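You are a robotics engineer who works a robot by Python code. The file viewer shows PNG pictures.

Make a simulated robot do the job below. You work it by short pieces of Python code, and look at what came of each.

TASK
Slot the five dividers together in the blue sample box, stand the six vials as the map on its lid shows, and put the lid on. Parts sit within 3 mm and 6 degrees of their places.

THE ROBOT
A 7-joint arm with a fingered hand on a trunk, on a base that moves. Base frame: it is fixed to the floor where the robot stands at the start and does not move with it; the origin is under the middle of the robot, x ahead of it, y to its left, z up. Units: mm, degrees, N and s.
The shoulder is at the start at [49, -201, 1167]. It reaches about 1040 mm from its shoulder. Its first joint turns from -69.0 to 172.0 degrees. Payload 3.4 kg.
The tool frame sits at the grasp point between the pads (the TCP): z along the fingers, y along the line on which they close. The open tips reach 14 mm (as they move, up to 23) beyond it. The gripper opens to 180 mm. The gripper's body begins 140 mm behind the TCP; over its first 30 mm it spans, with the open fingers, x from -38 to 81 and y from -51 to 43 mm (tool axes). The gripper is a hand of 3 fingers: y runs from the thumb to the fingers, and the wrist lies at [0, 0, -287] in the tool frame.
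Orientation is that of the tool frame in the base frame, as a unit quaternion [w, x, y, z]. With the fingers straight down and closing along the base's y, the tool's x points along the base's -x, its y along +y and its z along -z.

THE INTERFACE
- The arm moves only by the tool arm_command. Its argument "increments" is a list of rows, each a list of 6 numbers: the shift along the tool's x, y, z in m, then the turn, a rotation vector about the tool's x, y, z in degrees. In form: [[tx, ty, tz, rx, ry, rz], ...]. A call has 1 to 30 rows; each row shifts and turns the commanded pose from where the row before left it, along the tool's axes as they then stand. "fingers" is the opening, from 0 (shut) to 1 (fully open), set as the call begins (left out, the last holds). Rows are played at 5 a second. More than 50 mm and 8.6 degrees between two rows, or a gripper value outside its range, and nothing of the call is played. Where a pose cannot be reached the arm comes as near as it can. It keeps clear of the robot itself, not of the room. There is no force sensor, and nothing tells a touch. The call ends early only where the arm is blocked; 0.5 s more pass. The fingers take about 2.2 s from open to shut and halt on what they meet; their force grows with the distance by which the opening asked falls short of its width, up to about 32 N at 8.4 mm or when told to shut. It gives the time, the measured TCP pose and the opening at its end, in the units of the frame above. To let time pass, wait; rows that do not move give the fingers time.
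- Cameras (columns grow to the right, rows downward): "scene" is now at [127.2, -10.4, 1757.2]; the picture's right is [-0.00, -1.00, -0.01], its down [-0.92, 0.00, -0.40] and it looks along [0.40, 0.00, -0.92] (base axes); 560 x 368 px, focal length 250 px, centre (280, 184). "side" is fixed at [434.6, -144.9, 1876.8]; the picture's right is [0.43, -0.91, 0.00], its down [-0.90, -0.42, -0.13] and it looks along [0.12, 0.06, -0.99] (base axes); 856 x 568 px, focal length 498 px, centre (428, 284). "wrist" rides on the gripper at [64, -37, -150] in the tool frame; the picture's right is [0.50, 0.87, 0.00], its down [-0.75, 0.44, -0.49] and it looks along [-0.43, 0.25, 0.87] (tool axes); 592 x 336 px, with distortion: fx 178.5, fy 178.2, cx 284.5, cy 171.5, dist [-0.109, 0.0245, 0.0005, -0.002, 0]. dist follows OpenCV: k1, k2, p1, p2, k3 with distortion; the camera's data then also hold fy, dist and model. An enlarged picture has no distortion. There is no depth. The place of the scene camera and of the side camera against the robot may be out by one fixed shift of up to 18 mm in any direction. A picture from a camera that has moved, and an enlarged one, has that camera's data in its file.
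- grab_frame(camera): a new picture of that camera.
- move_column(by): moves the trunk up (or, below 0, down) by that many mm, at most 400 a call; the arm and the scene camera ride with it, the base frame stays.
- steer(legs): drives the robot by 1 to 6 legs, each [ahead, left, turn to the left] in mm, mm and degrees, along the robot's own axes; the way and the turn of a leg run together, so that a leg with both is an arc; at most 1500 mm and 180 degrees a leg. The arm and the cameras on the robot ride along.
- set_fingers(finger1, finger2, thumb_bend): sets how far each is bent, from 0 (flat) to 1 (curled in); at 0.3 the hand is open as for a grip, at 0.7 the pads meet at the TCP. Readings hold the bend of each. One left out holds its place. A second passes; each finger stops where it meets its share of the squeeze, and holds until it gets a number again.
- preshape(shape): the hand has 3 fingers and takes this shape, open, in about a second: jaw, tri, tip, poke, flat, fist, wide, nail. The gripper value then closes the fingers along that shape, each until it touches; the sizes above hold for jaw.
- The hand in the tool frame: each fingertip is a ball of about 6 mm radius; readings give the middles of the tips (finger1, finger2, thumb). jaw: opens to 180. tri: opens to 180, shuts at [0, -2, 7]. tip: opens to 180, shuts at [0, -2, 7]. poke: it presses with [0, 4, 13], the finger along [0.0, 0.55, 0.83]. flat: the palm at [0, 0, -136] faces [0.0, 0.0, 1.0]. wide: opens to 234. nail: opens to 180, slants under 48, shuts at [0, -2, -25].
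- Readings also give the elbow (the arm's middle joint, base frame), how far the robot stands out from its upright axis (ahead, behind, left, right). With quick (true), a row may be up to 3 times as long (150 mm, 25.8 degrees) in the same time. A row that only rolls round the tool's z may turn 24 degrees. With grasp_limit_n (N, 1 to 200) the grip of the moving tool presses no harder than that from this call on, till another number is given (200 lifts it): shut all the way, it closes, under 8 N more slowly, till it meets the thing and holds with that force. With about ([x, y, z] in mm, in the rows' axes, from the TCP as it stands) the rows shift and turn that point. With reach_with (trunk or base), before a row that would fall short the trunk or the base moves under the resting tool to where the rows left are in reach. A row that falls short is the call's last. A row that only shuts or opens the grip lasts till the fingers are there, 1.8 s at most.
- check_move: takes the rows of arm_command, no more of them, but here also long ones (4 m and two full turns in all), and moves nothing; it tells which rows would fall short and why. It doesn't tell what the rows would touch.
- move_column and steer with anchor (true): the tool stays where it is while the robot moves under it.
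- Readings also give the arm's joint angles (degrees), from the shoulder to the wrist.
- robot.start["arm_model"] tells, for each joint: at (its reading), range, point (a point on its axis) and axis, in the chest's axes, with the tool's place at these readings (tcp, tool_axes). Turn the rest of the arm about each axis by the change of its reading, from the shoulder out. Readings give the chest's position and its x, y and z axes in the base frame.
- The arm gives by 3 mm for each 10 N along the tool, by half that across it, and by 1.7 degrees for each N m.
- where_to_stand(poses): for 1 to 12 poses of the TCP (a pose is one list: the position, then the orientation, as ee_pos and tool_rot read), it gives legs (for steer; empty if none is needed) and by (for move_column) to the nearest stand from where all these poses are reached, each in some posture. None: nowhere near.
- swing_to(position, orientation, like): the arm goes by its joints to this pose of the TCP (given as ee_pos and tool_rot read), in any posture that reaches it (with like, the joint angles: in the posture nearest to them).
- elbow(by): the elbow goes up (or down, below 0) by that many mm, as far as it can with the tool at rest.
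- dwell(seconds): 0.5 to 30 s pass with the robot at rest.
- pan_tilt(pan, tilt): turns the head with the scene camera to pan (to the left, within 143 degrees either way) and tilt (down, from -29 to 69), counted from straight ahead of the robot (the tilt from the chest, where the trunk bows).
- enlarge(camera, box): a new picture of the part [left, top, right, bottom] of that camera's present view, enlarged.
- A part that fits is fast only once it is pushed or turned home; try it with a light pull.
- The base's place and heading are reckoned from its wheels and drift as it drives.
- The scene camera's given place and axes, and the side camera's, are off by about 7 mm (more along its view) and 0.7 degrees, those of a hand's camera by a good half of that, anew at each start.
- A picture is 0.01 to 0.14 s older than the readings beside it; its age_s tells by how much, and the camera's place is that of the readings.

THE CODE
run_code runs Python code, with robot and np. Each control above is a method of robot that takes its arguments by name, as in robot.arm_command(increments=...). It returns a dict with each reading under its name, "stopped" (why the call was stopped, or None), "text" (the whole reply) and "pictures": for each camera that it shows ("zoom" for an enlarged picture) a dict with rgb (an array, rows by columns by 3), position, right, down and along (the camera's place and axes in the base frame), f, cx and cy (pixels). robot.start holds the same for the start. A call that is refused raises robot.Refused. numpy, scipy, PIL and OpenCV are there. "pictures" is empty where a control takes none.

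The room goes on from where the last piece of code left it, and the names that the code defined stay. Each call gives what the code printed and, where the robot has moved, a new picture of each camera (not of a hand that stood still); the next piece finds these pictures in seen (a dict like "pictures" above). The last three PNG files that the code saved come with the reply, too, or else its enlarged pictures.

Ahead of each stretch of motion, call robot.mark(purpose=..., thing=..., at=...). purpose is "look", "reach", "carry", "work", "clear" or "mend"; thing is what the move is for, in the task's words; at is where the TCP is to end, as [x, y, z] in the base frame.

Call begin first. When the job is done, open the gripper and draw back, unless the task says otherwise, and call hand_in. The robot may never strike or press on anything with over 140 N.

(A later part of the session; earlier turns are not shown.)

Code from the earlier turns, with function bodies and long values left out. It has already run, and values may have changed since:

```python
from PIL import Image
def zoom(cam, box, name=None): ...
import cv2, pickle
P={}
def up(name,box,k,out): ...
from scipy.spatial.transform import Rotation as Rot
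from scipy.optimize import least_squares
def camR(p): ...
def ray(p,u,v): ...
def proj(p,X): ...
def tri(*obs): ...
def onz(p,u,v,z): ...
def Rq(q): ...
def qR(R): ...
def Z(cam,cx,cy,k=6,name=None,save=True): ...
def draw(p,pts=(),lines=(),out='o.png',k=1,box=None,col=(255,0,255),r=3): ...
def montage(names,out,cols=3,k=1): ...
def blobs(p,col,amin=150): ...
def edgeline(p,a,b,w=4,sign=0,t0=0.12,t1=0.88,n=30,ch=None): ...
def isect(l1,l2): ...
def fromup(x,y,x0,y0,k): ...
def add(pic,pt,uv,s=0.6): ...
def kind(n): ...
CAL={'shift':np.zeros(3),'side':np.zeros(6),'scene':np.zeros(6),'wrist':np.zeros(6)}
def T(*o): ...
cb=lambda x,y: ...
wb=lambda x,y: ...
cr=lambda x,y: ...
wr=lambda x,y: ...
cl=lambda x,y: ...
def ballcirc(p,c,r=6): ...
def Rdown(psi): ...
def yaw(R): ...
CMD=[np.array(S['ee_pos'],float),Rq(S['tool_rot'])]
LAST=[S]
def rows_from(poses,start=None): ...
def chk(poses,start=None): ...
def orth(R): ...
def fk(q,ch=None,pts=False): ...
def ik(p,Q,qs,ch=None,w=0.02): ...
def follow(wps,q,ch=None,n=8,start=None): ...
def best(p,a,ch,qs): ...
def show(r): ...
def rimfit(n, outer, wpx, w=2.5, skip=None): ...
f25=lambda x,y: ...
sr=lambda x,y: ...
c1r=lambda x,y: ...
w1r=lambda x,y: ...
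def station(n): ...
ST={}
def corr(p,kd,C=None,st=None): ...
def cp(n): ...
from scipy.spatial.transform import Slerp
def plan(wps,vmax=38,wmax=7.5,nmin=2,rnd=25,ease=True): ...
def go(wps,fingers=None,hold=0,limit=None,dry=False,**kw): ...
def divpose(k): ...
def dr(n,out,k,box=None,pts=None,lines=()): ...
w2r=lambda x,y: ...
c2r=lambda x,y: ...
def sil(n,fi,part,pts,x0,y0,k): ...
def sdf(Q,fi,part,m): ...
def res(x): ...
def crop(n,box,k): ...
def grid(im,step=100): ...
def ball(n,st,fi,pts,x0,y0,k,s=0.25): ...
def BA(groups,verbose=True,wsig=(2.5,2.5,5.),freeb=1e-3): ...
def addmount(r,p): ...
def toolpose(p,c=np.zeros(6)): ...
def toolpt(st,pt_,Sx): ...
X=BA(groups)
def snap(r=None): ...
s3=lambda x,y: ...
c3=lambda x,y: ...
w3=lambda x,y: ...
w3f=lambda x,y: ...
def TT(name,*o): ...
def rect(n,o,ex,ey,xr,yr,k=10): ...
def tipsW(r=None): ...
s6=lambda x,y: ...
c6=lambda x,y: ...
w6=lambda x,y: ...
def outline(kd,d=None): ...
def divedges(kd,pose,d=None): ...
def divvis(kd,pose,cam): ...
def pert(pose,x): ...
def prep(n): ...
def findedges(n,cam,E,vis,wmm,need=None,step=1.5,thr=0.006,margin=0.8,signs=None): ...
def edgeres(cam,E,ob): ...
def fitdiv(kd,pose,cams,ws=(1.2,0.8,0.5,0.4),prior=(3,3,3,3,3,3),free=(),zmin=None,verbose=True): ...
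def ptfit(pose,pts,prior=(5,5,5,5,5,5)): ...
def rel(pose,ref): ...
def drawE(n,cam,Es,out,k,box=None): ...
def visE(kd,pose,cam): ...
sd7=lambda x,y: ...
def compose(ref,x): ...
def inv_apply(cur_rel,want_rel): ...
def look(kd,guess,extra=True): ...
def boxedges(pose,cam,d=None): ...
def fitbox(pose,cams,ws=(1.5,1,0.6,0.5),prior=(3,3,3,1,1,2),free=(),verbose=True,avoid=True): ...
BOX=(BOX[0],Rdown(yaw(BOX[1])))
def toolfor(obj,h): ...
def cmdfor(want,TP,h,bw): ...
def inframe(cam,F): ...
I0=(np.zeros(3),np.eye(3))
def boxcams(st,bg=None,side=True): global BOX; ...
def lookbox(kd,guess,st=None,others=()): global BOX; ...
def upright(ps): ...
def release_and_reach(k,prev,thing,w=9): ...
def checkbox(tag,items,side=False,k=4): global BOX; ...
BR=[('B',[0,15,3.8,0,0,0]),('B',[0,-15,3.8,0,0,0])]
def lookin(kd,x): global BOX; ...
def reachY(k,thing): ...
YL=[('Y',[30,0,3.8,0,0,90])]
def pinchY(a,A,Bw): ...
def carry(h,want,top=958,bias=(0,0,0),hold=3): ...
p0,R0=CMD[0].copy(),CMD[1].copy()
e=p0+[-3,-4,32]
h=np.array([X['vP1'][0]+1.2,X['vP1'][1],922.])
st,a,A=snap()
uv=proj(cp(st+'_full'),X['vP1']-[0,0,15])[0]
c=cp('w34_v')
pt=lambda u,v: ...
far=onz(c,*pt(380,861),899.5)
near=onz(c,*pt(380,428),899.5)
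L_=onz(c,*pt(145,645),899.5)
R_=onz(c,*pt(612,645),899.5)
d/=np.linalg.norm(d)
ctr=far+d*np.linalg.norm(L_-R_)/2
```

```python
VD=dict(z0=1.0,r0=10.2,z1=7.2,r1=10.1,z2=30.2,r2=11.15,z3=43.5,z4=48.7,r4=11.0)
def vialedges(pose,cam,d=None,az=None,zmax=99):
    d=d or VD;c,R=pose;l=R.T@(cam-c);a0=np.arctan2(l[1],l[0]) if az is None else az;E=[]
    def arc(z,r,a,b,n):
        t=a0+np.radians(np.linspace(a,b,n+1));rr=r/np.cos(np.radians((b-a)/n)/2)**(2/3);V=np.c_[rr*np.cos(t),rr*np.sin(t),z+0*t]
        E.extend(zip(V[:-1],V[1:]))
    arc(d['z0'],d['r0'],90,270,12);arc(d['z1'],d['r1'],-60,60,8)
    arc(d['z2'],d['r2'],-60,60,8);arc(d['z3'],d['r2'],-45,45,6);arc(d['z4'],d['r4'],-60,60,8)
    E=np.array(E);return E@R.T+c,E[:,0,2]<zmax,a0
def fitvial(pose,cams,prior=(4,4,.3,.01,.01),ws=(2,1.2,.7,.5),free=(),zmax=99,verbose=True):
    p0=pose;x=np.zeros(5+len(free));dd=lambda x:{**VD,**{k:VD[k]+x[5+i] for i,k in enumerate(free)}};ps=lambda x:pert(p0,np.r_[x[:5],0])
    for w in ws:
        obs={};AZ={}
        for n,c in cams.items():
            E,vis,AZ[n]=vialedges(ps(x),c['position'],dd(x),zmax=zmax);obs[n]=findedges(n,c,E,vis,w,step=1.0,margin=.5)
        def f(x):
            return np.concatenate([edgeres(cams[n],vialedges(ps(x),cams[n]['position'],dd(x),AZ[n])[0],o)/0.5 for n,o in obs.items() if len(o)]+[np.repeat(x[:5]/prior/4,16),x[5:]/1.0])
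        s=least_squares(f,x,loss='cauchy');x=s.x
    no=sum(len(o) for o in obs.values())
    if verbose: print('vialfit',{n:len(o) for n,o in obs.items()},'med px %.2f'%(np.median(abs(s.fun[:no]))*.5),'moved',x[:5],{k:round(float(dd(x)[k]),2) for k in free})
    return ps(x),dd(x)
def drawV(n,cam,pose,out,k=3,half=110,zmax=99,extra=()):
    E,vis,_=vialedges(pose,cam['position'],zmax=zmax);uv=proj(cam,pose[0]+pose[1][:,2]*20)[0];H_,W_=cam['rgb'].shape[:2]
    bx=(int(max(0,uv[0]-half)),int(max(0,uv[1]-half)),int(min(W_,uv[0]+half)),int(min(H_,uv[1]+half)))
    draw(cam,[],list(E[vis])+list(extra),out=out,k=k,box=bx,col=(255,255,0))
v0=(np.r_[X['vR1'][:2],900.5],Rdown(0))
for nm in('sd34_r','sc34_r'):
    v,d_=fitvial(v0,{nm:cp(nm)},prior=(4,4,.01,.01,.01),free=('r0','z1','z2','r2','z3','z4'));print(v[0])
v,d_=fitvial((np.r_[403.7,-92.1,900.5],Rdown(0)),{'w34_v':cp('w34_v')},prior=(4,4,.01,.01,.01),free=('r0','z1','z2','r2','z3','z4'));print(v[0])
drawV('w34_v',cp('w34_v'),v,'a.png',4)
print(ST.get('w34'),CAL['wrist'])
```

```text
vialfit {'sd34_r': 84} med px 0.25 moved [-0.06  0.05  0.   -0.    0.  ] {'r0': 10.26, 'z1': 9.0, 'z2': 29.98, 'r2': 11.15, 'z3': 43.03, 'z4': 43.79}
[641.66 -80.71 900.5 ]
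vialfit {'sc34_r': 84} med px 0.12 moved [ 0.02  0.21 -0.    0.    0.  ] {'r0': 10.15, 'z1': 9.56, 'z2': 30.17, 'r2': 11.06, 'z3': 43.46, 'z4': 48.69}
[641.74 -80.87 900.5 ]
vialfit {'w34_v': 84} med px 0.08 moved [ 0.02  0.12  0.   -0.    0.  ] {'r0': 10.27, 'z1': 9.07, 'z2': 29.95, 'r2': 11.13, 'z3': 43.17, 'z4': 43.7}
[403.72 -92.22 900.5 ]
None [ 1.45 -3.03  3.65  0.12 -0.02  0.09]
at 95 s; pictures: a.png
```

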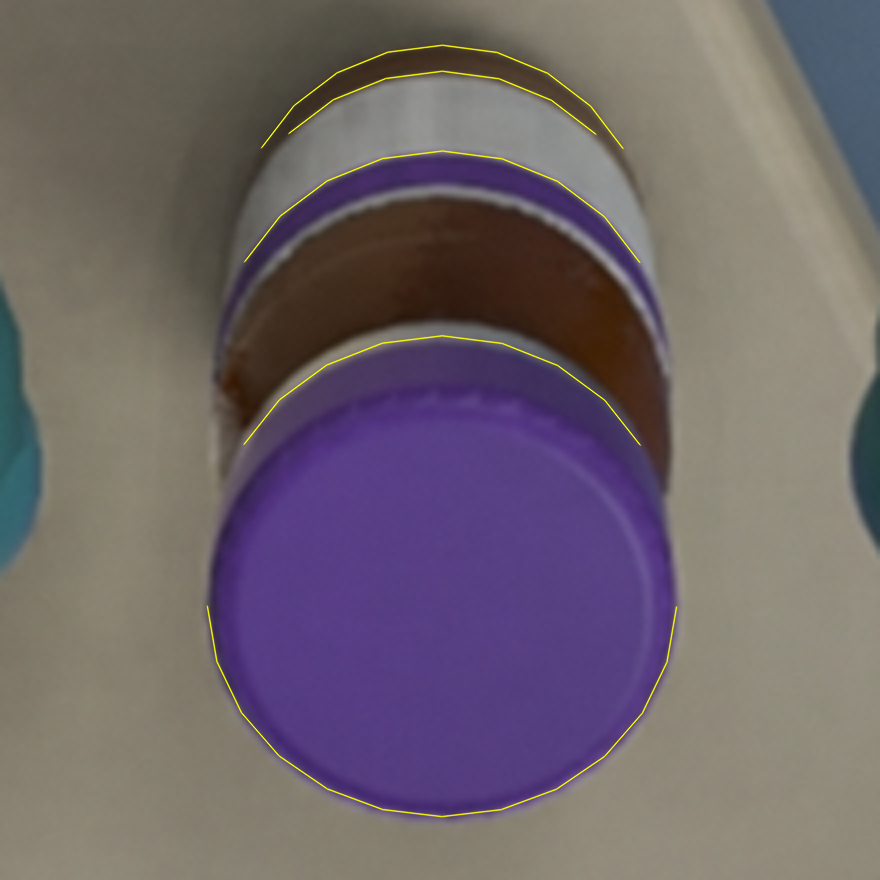

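```python
VD.update(z1=9.2,r0=10.25,z2=30.05,r2=11.12,z3=43.3)
ZM=45
def takevial(v,a,thing,z=903.,limit=10):
    g=CMD[0]+(np.r_[v[:2],z]-a);R=CMD[1]
    robot.mark(purpose='reach',thing=thing,at=[float(q) for q in g])
    go([(g,R)],vmax=16,hold=1)
    r=robot.arm_command(increments=[[0]*6]*2,fingers=0.0,grasp_limit_n=limit);show(r)
def inhand(st,a,A,guess=None,out='a.png',z=2.5):
    uv=proj(cp(st+'_full'),a+A[:,2]*20)[0];Z('wrist',uv[0],uv[1],5,st+'_v',False)
    g=guess or (a+A[:,2]*z,A)
    v,_=fitvial(g,{st+'_v':cp(st+'_v')},prior=(2,2,.4,4,4),zmax=ZM)
    drawV(st+'_v',cp(st+'_v'),v,out,3,140,zmax=ZM)
    h=rel(v,(a,A));b=v[0]+v[1][:,2]*49.7
    print('vial top',v[0],'bottom',b,'tilt',np.degrees(v[1][:2,2]),'in hand',h)
    return v,h
takevial(v[0],a if np.ndim(a)==1 else toolpose(P['w34_full'])[0],'purple vial')
st,a,A=snap();v,h=inhand(st,a,A)
```

```text
t 95.8 stopped None pos [406.3, -91.2, 901.7] yaw 208.02 z-axis tilt deg [-0.22 -0.06] grip 38.6 tips [[21.7, 11.4, 8.4], [-22.3, 13.3, 6.4], [-0.1, -25.5, 7.1]] q [116.6, 40.8, -111.1, 119.2, -79.2, 76.7, 136.2]
   err [-0.28 -0.26  0.04] [-0.06  0.22  0.02] chest [32.8, -3.6, 1169.0] [0.3, -3.5, -0.2]
t 97.4 stopped None pos [406.4, -91.2, 901.8] yaw 208.02 z-axis tilt deg [-0.22 -0.06] grip 18.3 tips [[10.7, 5.8, 7.1], [-13.6, 7.9, 7.2], [-0.3, -13.8, 5.6]] q [116.6, 40.8, -111.1, 119.3, -79.2, 76.7, 136.2]
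   err [-0.18 -0.26  0.14] [-0.06  0.22  0.02] chest [32.7, -3.6, 1169.0] [0.3, -3.5, -0.2]
w35 cam-based tool [405.31 -91.2  903.9 ] yaw 207.97 tilt [-0.17 -0.07] minus cmd [-1.26 -0.26  2.24] -0.03
vialfit {'w35_v': 50} med px 0.08 moved [-1.49  1.16 -1.37  2.33 -0.01] {}
vial top [406.08 -89.48 902.77] bottom [406.88 -91.32 853.11] tilt [ 0.93 -2.12] in hand [-1.49  1.16  1.13  2.33 -0.01 -0.  ]
at 97 s; pictures: scene, wrist, side, a.png
```

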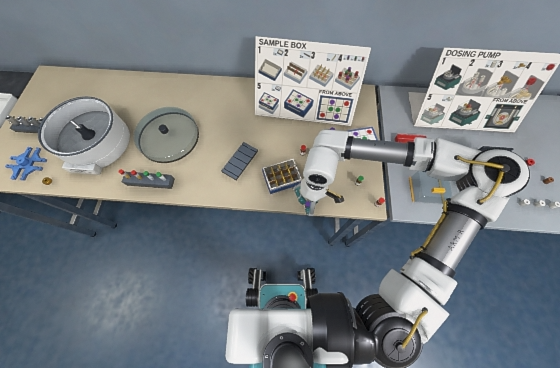

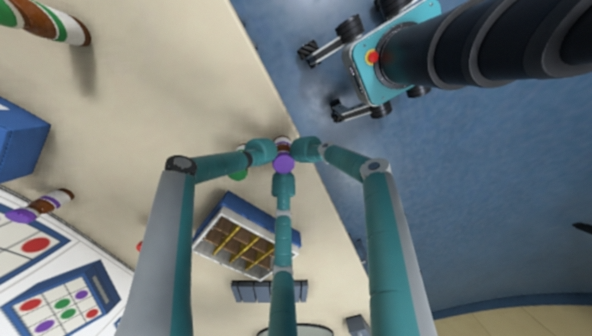

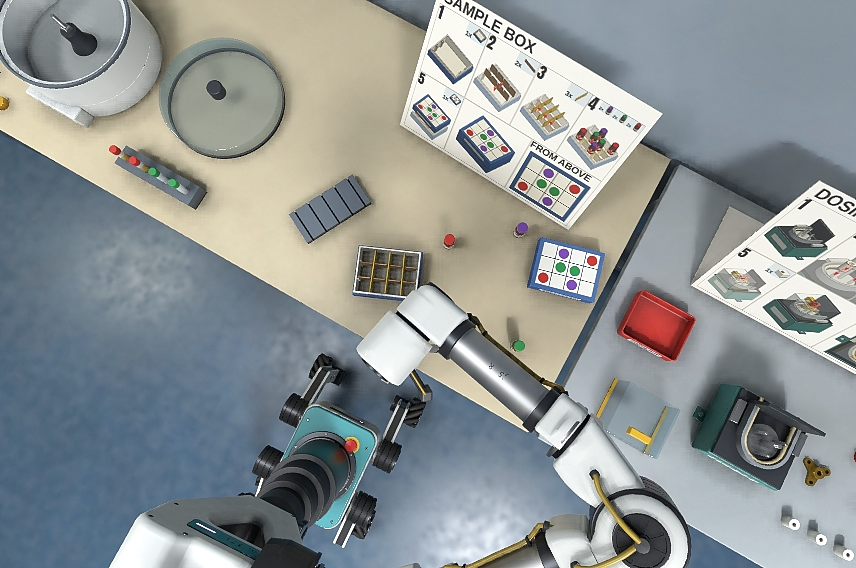

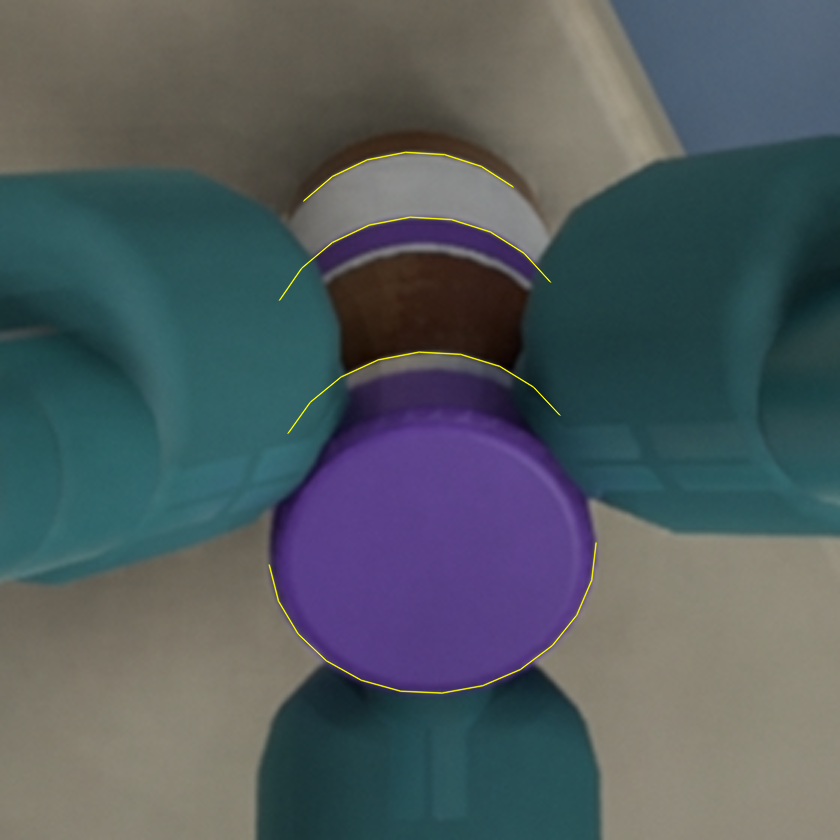

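```python
uv=proj(corr(seen['scene'],'scene'),v[0]+[0,0,-20])[0];Z('scene',uv[0],uv[1],10,'sc35_v',False)
drawV('sc35_v',cp('sc35_v'),v,'b.png',3,150,zmax=ZM,extra=[ballcirc(cp('sc35_v'),t) for t in tipsW()])
print(LAST[0]['text'])
```

```text
time: 97.4
ee_pos: [406.4, -91.2, 901.8]
tool_rot: [-0.002, -0.242, 0.97, 0.0]
grip_width: 18.3
shape: jaw
bend: [0.67, 0.66, 0.66]
fingertips: [[10.7, 5.8, 7.1], [-13.6, 7.9, 7.2], [-0.3, -13.8, 5.6]]
joint angles: [116.6, 40.8, -111.1, 119.3, -79.2, 76.7, 136.2]
elbow: [344.8, -431.2, 1266.9]
joints allow a turn about the tool's z of: [50.0, -310.0]
trunk travel left (down, up): [-275.0, 267.0]
robot x, y, heading: [0.3, -3.5, -0.2]
stands out: [519.0, 255.0, 237.0, 512.0]
chest position: [32.7, -3.6, 1169.0]
chest axes: [[0.9951, 0.0004, -0.0988], [0.0, 1.0, 0.0038], [0.0988, -0.0038, 0.9951]]
head pan, tilt: [-0.1, 66.4]
at 97 s; pictures: b.png
```

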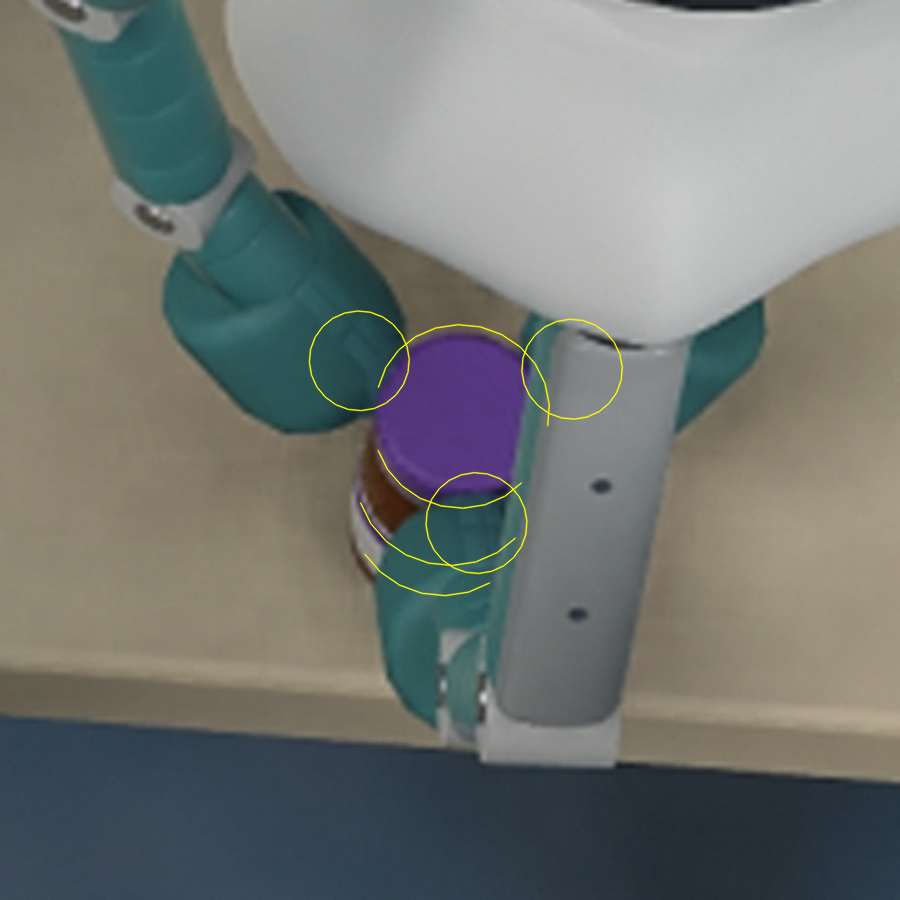

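```python
HV=49.7
def cellpose(xy,ztop,psi,box=None):
    b=box or BOX;return (b[0]+b[1]@np.r_[xy,ztop],Rdown(psi))
def carryv(h,xy,psi,thing,top=975,bias=(-1.3,-.3,1.3),clear=5,hold=2,via=None,lift=None):
    g,R=toolfor(cellpose(xy,-HV-clear,psi),h);g=g-bias;p0,R0=CMD[0].copy(),CMD[1].copy();sl=Slerp([0,1],Rot.from_matrix([R0,R]))
    robot.mark(purpose='carry',thing=thing,at=[float(g[0]),float(g[1]),float(g[2]-clear-35.5)])
    up_=p0.copy();up_[2]=lift or top-8;mid=(p0+g)/2;mid[2]=top
    if via is not None: mid[:2]=via
    e_=g.copy();e_[2]=max(top-4,g[2]+10)
    poses=[(p0+[0,0,4],R0),(p0+[0,0,15],R0)]
    save=list(CMD);CMD[:]=poses[-1]
    poses+=plan([(up_,R0),(mid,sl(.55).as_matrix()),(e_,R),(g+[0,0,3],R)],vmax=36,rnd=14);CMD[:]=save
    poses+=[(g,R)]*hold
    rows=rows_from(poses);t=robot.check_move(increments=rows)['text'].split('\n')[0];assert 'every row' in t,t
    r=robot.arm_command(increments=rows);CMD[:]=poses[-1];show(r);return r
def overcell(h,out='a.png'):
    st,a,A=snap();g=compose((a,A),h)
    uv=proj(cp(st+'_full'),a+A[:,2]*20)[0];Z('wrist',uv[0],uv[1],5,st+'_v',False)
    v,_=fitvial(g,{st+'_v':cp(st+'_v')},prior=(2,2,.4,3,3),zmax=ZM);h2=rel(v,(a,A))
    cams,bs,bw=boxcams(st)
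    t=rel(v,bw);ax=bw[1].T@v[1][:,2];b=t[:3]+ax*HV
    print('in hand',h2,'\nin box: top',t[:3],'bottom',b,'lean',np.degrees(ax[:2]))
    c=cp(st+'_b');E,vis=boxedges(bw,c['position']);E2,vis2,_=vialedges(v,c['position'],zmax=ZM)
    drawE(st+'_b',c,[E[vis],E2[vis2]],out,2)
    c=cams['sc'+st[1:]+'_b'];vb=(t[:3],bw[1].T@v[1]);E2,vis2,_=vialedges(vb,c['position'],zmax=ZM)
    drawE('',c,[E2[vis2]],'b.png',3,(140,20,420,290))
    return st,(a,A),v,h2,bw,bs
carryv(h,(-15,-30),215,'purple vial',top=962)
st,TP,v,h,bw,bs=overcell(h)
```

```text
t 100.3 stopped None pos [554.3, 26.6, 945.3] yaw 214.81 z-axis tilt deg [-1.45  1.95] grip 17.8 tips [[10.7, 5.8, 7.1], [-13.6, 7.9, 7.2], [-0.2, -12.9, 7.4]] q [113.3, 19.8, -106.8, 82.7, -69.9, 81.2, 114.1]
   err [-0.52  0.71  0.36] [ 0.04  0.12 -0.19] chest [33.7, -3.3, 1168.7] [0.3, -3.5, -0.2]
w36 cam-based tool [552.52  25.42 947.03] yaw 214.77 tilt [-1.33  1.92] minus cmd [-2.3  -0.47  2.09] -0.23
vialfit {'w36_v': 45} med px 0.06 moved [ 0.29 -0.34 -0.28 -1.52 -0.85] {}
boxfit {'sc36_b': 440} med px 0.13 moved [-0.04 -0.05  0.    0.   -0.   -0.  ] {}
boxfit {'w36_b': 208} med px 0.09 moved [ 0.04 -0.29 -0.97  0.01 -0.   -0.01] {}
in hand [-1.2   0.83  0.84  0.81 -0.86 -0.02] 
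in box: top [-14.74 -28.5  -54.79] bottom [-16.22 -28.85  -5.11] lean [-1.7 -0.4]
at 100 s; pictures: scene, wrist, side, a.png, b.png
```

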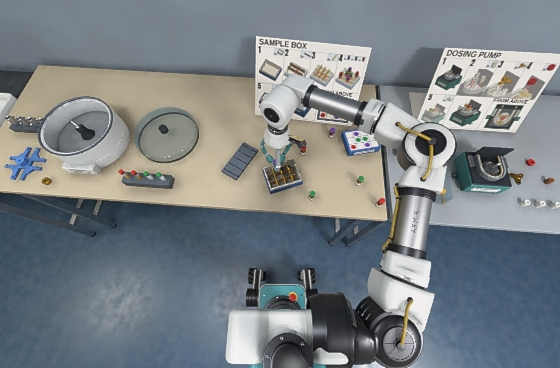

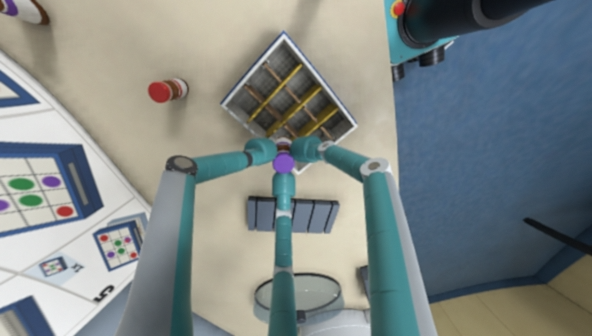

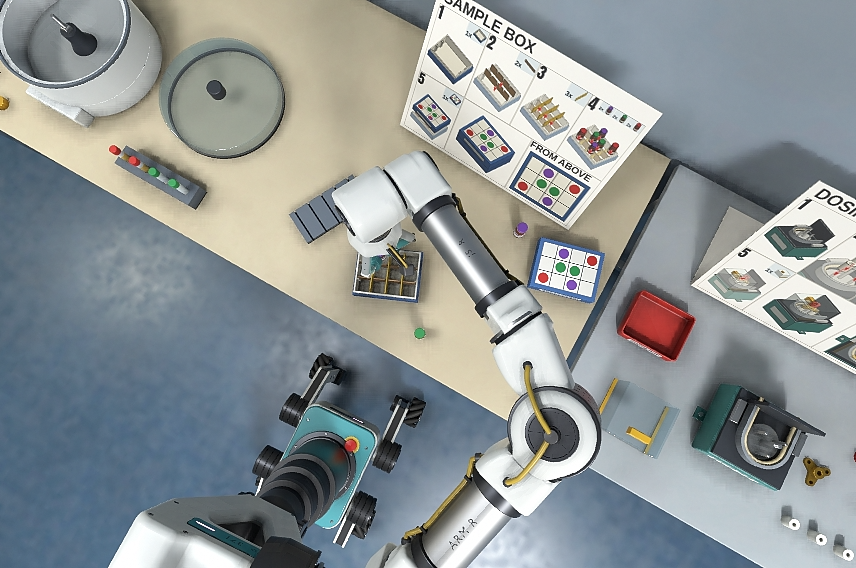

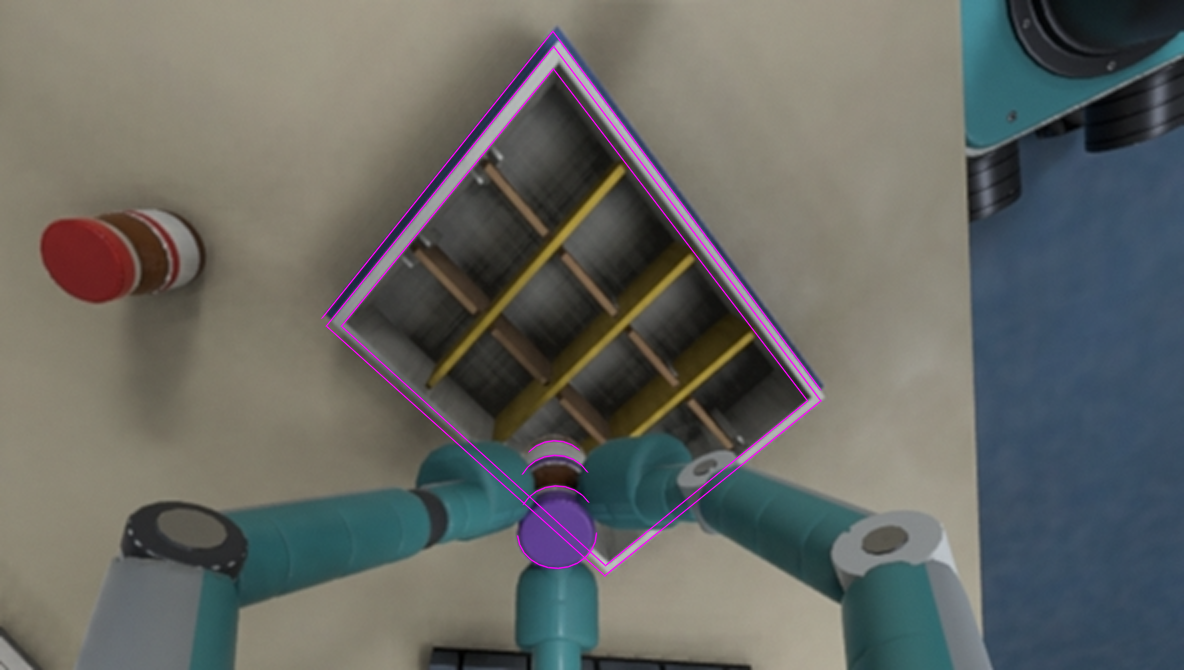

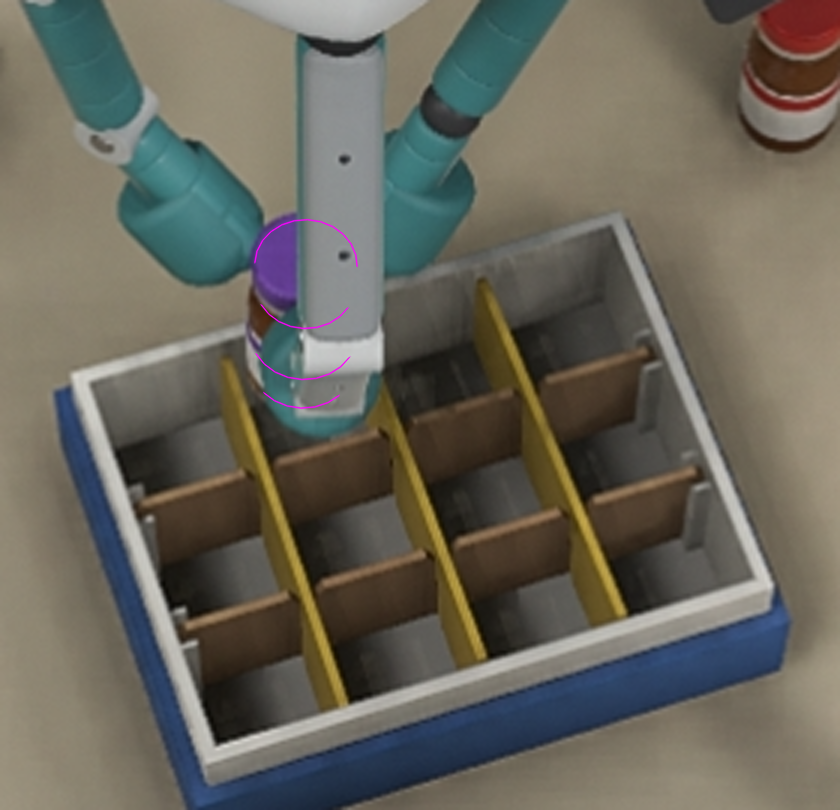

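```python
def lowerv(xy,TP,v,h,bw,ztop=-14.2):
    psi=yaw(v[1]);want=cellpose(xy,ztop,psi,bw);g,R=toolfor(want,h)
    g=CMD[0]+(g-TP[0]);R=R@TP[1].T@CMD[1];z0=CMD[0][2];D=z0-g[2]
    poses=[(g+[0,0,D-d],R) for d in(2.5,7,15,24,32,D-3,D-.7)]+[(g,R)]*2
    r=robot.arm_command(increments=rows_from(poses));CMD[:]=poses[-1];show(r);return r
lowerv((-15,-30),TP,v,h,bw)
st,TP,v,h,bw,bs=overcell(h)
```

```text
t 102.2 stopped None pos [555.4, 26.8, 904.3] yaw 214.70 z-axis tilt deg [-1.37  0.53] grip 17.8 tips [[10.7, 5.8, 7.1], [-13.9, 7.5, 5.6], [-0.2, -12.9, 7.4]] q [110.6, 18.5, -108.6, 82.5, -72.5, 79.1, 115.1]
   err [-0.76  0.15 -0.09] [ 0.37  0.19 -0.28] chest [33.7, -3.3, 1168.7] [0.3, -3.5, -0.2]
w37 cam-based tool [553.74  26.17 905.61] yaw 214.74 tilt [-1.37  0.52] minus cmd [-2.42 -0.48  1.22] -0.24
vialfit {'w37_v': 42} med px 0.22 moved [ 0.25 -0.07 -0.65 -0.1  -0.15] {}
boxfit {'sc37_b': 413} med px 0.13 moved [-0.07 -0.02  0.    0.   -0.   -0.02] {}
boxfit {'w37_b': 330} med px 0.13 moved [ 0.29  0.8   0.64  0.4  -0.03  0.06] {}
in hand [-0.94  0.77  0.19  0.7  -1.01 -0.02] 
in box: top [-15.15 -30.87 -15.37] bottom [-15.57 -30.55  34.33] lean [-0.49  0.37]
at 102 s; pictures: scene, wrist, side, a.png, b.png
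```

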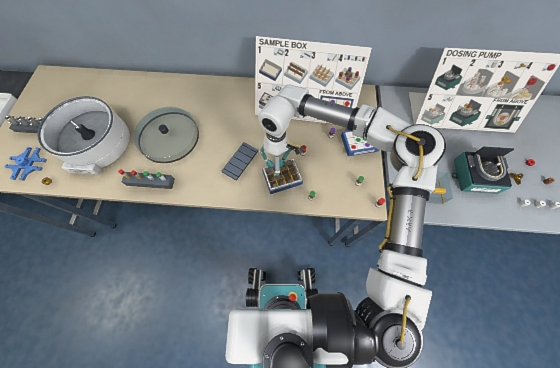

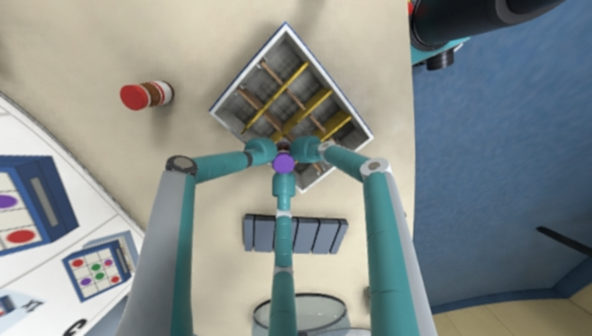

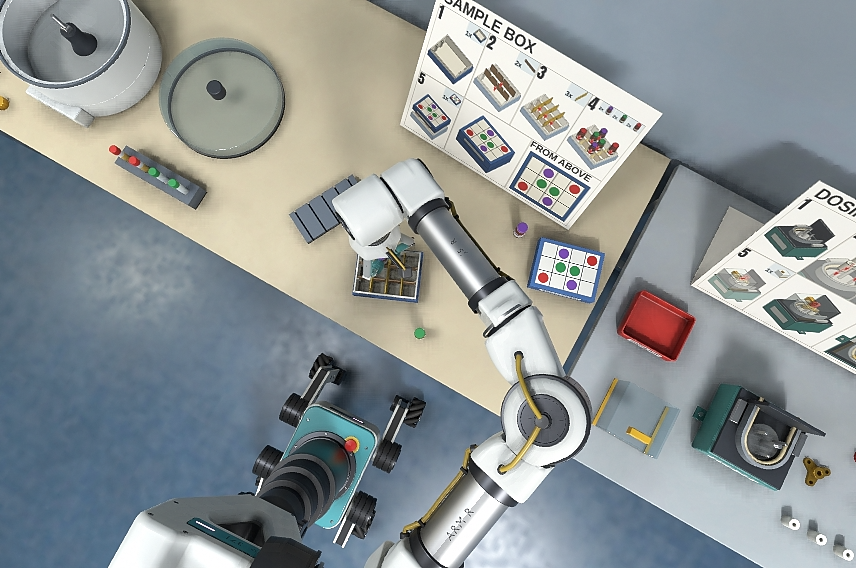

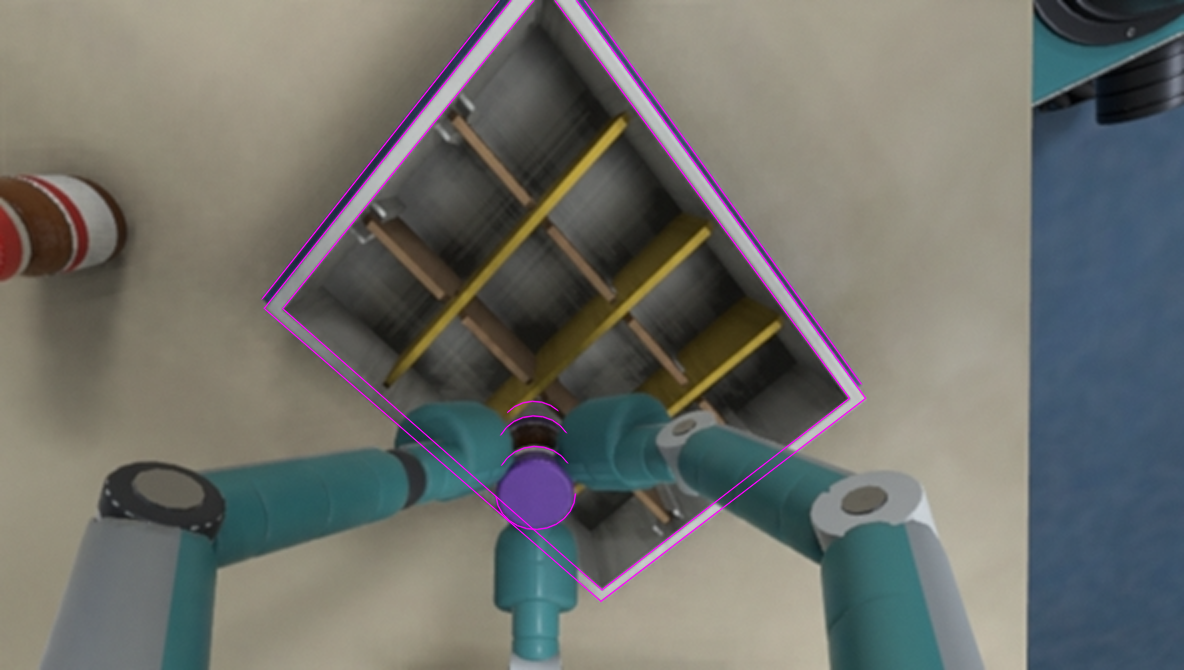

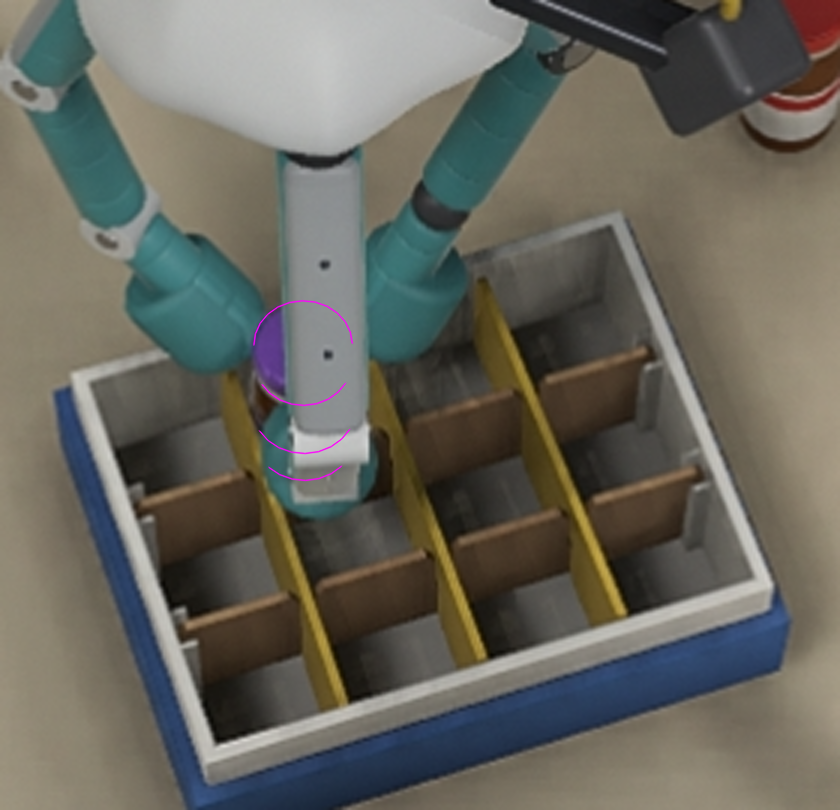

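```python
def release(thing,w=32,to=(0,0,0),psi=None,rise=24):
    p0,R0=CMD[0].copy(),CMD[1].copy();R1=Rdown(psi or yaw(R0));e=p0+[0,0,rise]+np.array(to)
    robot.mark(purpose='clear',thing=thing,at=[float(q) for q in e])
    poses=[(p0,R0)]*3+[(p0+[0,0,4],R0),(p0+[0,0,14],R0),(p0+[0,0,rise-2]+np.array(to)*.3,R0),(e,R1)]
    r=robot.arm_command(increments=rows_from(poses),fingers=w/180);CMD[:]=poses[-1];show(r);return r
def hoverv(key,psi,thing,w=38,top=None,z=921.,bias=(-1,-.4,1.5),via=None):
    e=CMD[0].copy();h=np.r_[X[key][:2],z]-np.r_[bias[:2],0]
    robot.mark(purpose='reach',thing=thing,at=[float(h[0]),float(h[1]),902.])
    d=np.linalg.norm((h-e)[:2]);u=(h-e)/d;u[2]=0;m=(e+h)/2;m[2]=top or 938
    if via is not None: m[:2]=via
    ps=yaw(CMD[1]);ps+=.55*((psi-ps+180)%360-180)
    r=go([(m,ps),(h-4*u+[0,0,11],psi),(h,psi)],fingers=w,hold=1,rnd=14)
    assert r is not None
    st,a,A=snap();v0=(np.r_[X[key][:2],900.5],A)
    uv=proj(cp(st+'_full'),v0[0]-[0,0,18])[0];Z('wrist',uv[0],uv[1],5,st+'_v',False)
    v,_=fitvial((v0[0],Rdown(psi)),{st+'_v':cp(st+'_v')},prior=(4,4,1,.01,.01),ws=(3,2,1.2,.7,.5),zmax=ZM)
    drawV(st+'_v',cp(st+'_v'),v,'a.png',2.5,150,zmax=ZM);print('vial',v[0],'minus hand',v[0]-a)
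    return st,a,A,v
def checkvials(tag,items,side=True):
    global BOX
    n='sc%s_b'%tag;Z('scene',283,175,6,n,False);bs,_=fitbox(BOX,{n:cp(n)},ws=(3,2,1,.6),prior=(3,3,.002,.002,.002,1),verbose=False);BOX=bs;cams={n:inframe(cp(n),bs)}
    if side:
        m='sd%s_b'%tag;Z('side',388,273,6,m,False);b2,_=fitbox(bs,{m:cp(m)},ws=(2,1,.6),prior=(3,3,.002,.002,.002,1),verbose=False);cams[m]=inframe(cp(m),b2)
    vs=[]
    for xy in items:
        v,_=fitvial((np.r_[xy,-14.2],np.eye(3)),cams,prior=(4,4,3 if side else .3,.05,.05),zmax=12,verbose=False);vs.append(v);print(xy,'top',v[0],'off',v[0][:2]-xy)
    for nm,c in cams.items():
        E,vis=boxedges(I0,c['position']);Es=[E[vis]]
        for v in vs:
            E,vis,_=vialedges(v,c['position'],zmax=12);Es.append(E[vis])
        drawE(nm,c,Es,'b.png' if nm[1]=='c' else 'c.png',3 if nm[1]=='c' else 2,(140,50,420,310) if nm[1]=='c' else (190,90,670,490))
    print('box',BOX[0],yaw(BOX[1]))
release('purple vial',36,to=(-3,-4,3),psi=215)
st,a,A,v=hoverv('vG1',222,'green vial')
checkvials('38',[(-15,-30)])
```

```text
t 104.9 stopped None pos [551.1, 23.5, 931.7] yaw 214.91 z-axis tilt deg [-0.21  0.29] grip 36.4 tips [[21.0, 12.1, 8.5], [-21.0, 12.1, 6.9], [0.3, -24.1, 6.8]] q [113.2, 19.5, -107.6, 84.4, -72.2, 80.6, 115.9]
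   err [-2.06  0.85  0.31] [ 0.29  0.21 -0.09] chest [33.5, -3.5, 1168.7] [0.3, -3.5, -0.2]
t 106.9 stopped None pos [447.6, -105.3, 921.8] yaw 222.20 z-axis tilt deg [-0.26  0.02] grip 40.1 tips [[21.3, 12.6, 7.3], [-22.4, 11.5, 7.3], [-0.3, -25.5, 7.5]] q [116.6, 41.9, -109.5, 112.4, -77.3, 79.9, 114.4]
   err [-1.8   0.34  0.8 ] [0.02 0.26 0.2 ] chest [32.4, -4.2, 1168.7] [0.3, -3.4, -0.2]
w38 cam-based tool [ 447.76 -105.69  923.01] yaw 222.18 tilt [-0.2   0.07] minus cmd [-1.64 -0.05  2.01] 0.18
vialfit {'w38_v': 68} med px 0.14 moved [-0.12 -1.21 -0.05  0.   -0.  ] {}
vial [ 449.3  -106.87  900.55] minus hand [  1.53  -1.17 -22.46]
(-15, -30) top [-15.71 -31.12 -13.88] off [-0.71 -1.12]
box [530.53   3.58 890.46] 288.7799630088399
at 107 s; pictures: scene, wrist, side, a.png, b.png, c.png
```

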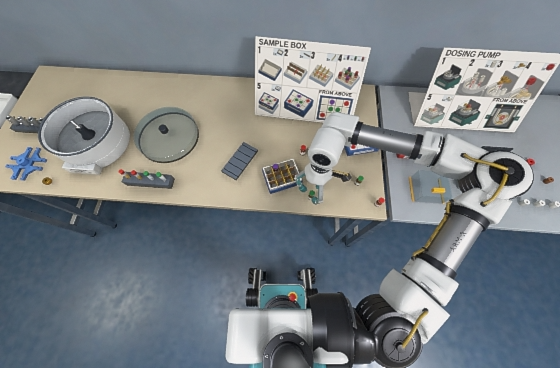

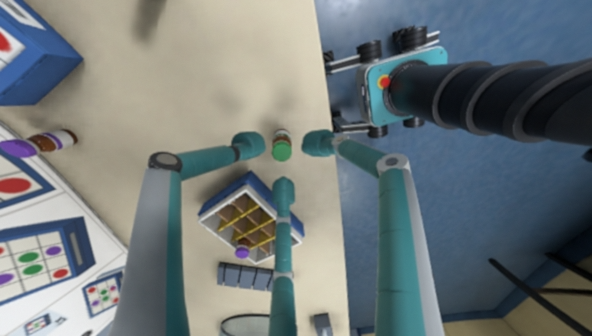

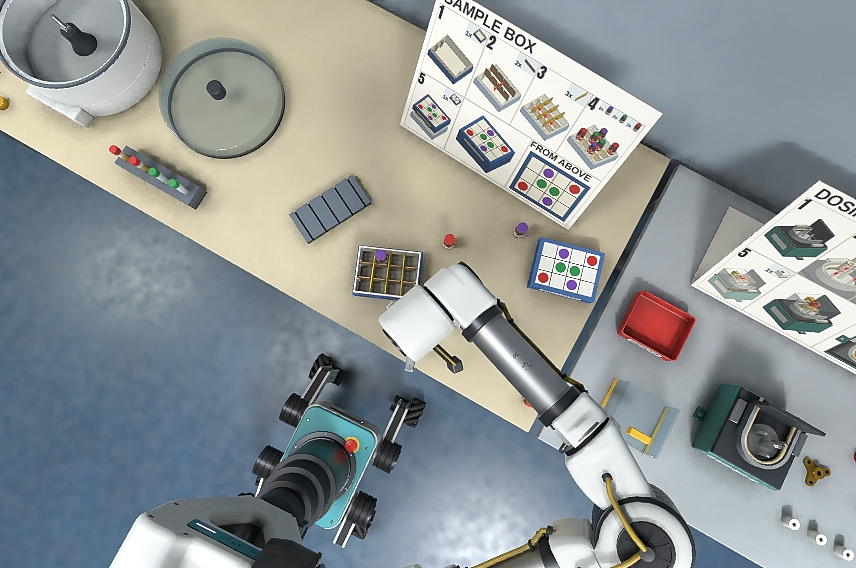

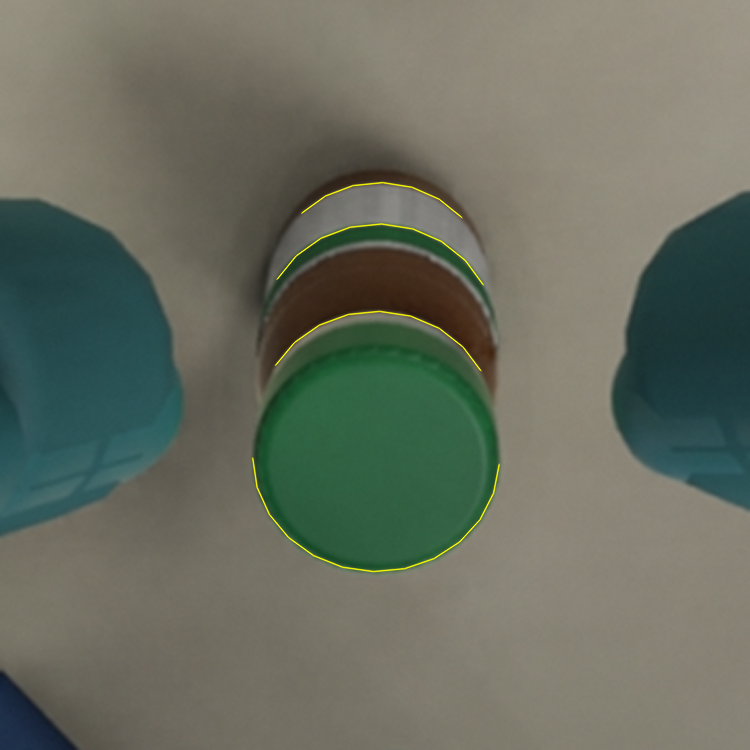

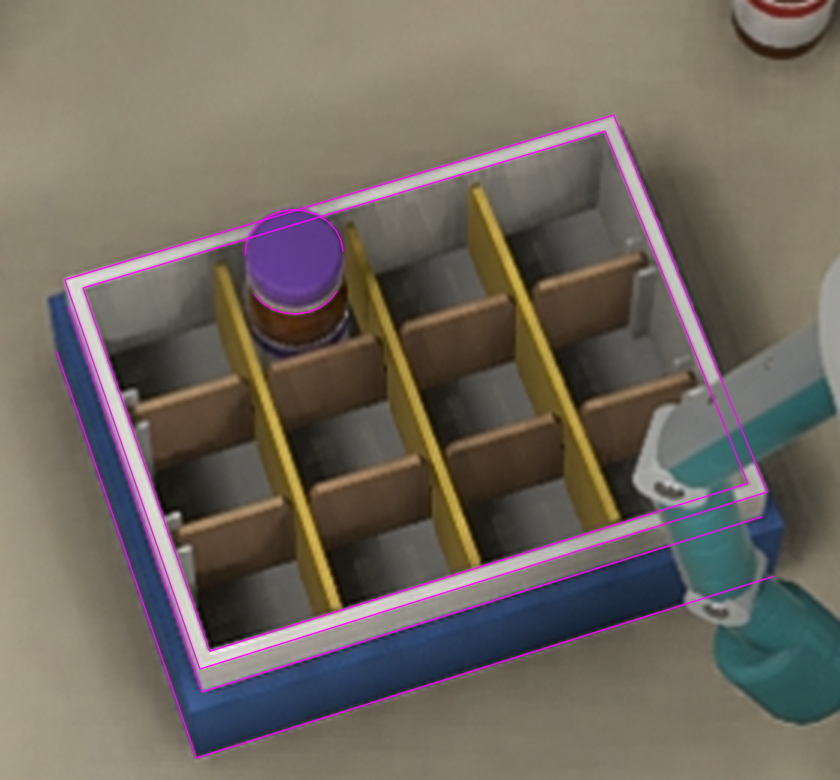

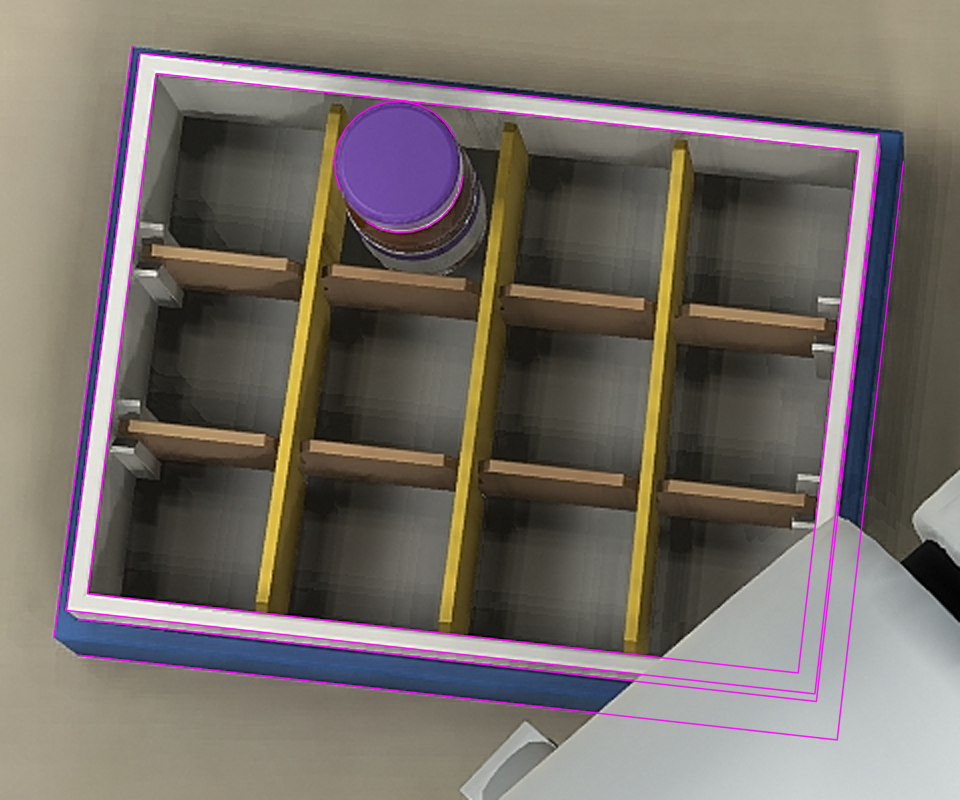

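```python
OFF=np.array([-1.1,0.7,0])
takevial(v[0]-A@OFF,a,'green vial',z=902.5)
st,a,A=snap();v,h=inhand(st,a,A)
```

```text
t 107.7 stopped None pos [448.6, -109.6, 901.4] yaw 222.20 z-axis tilt deg [-0.36 -0.02] grip 40.1 tips [[21.3, 12.6, 7.3], [-22.4, 11.5, 7.3], [-0.3, -25.5, 7.5]] q [114.7, 42.3, -110.5, 112.5, -79.4, 78.4, 114.4]
   err [-1.99 -1.52  0.91] [-0.02  0.36  0.2 ] chest [32.5, -4.1, 1168.7] [0.3, -3.5, -0.2]
t 109.4 stopped None pos [448.8, -109.6, 901.5] yaw 222.20 z-axis tilt deg [-0.36 -0.02] grip 18.4 tips [[13.9, 6.9, 6.9], [-11.2, 7.2, 6.0], [-0.2, -12.8, 6.2]] q [114.7, 42.3, -110.5, 112.5, -79.4, 78.4, 114.4]
   err [-1.79 -1.52  1.01] [-0.02  0.36  0.2 ] chest [32.5, -4.1, 1168.7] [0.3, -3.5, -0.2]
w39 cam-based tool [ 448.4  -108.66  902.51] yaw 222.09 tilt [-0.3   0.02] minus cmd [-2.18 -0.58  2.02] 0.09
vialfit {'w39_v': 36} med px 0.54 moved [ 0.68  2.25 -0.4   6.25 -4.05] {}
vial top [ 446.38 -107.44  900.42] bottom [ 452.34 -109.08  851.1 ] tilt [ 6.88 -1.89] in hand [ 0.68  2.25  2.1   6.25 -4.05 -0.  ]
at 109 s; pictures: scene, wrist, side, a.png
```

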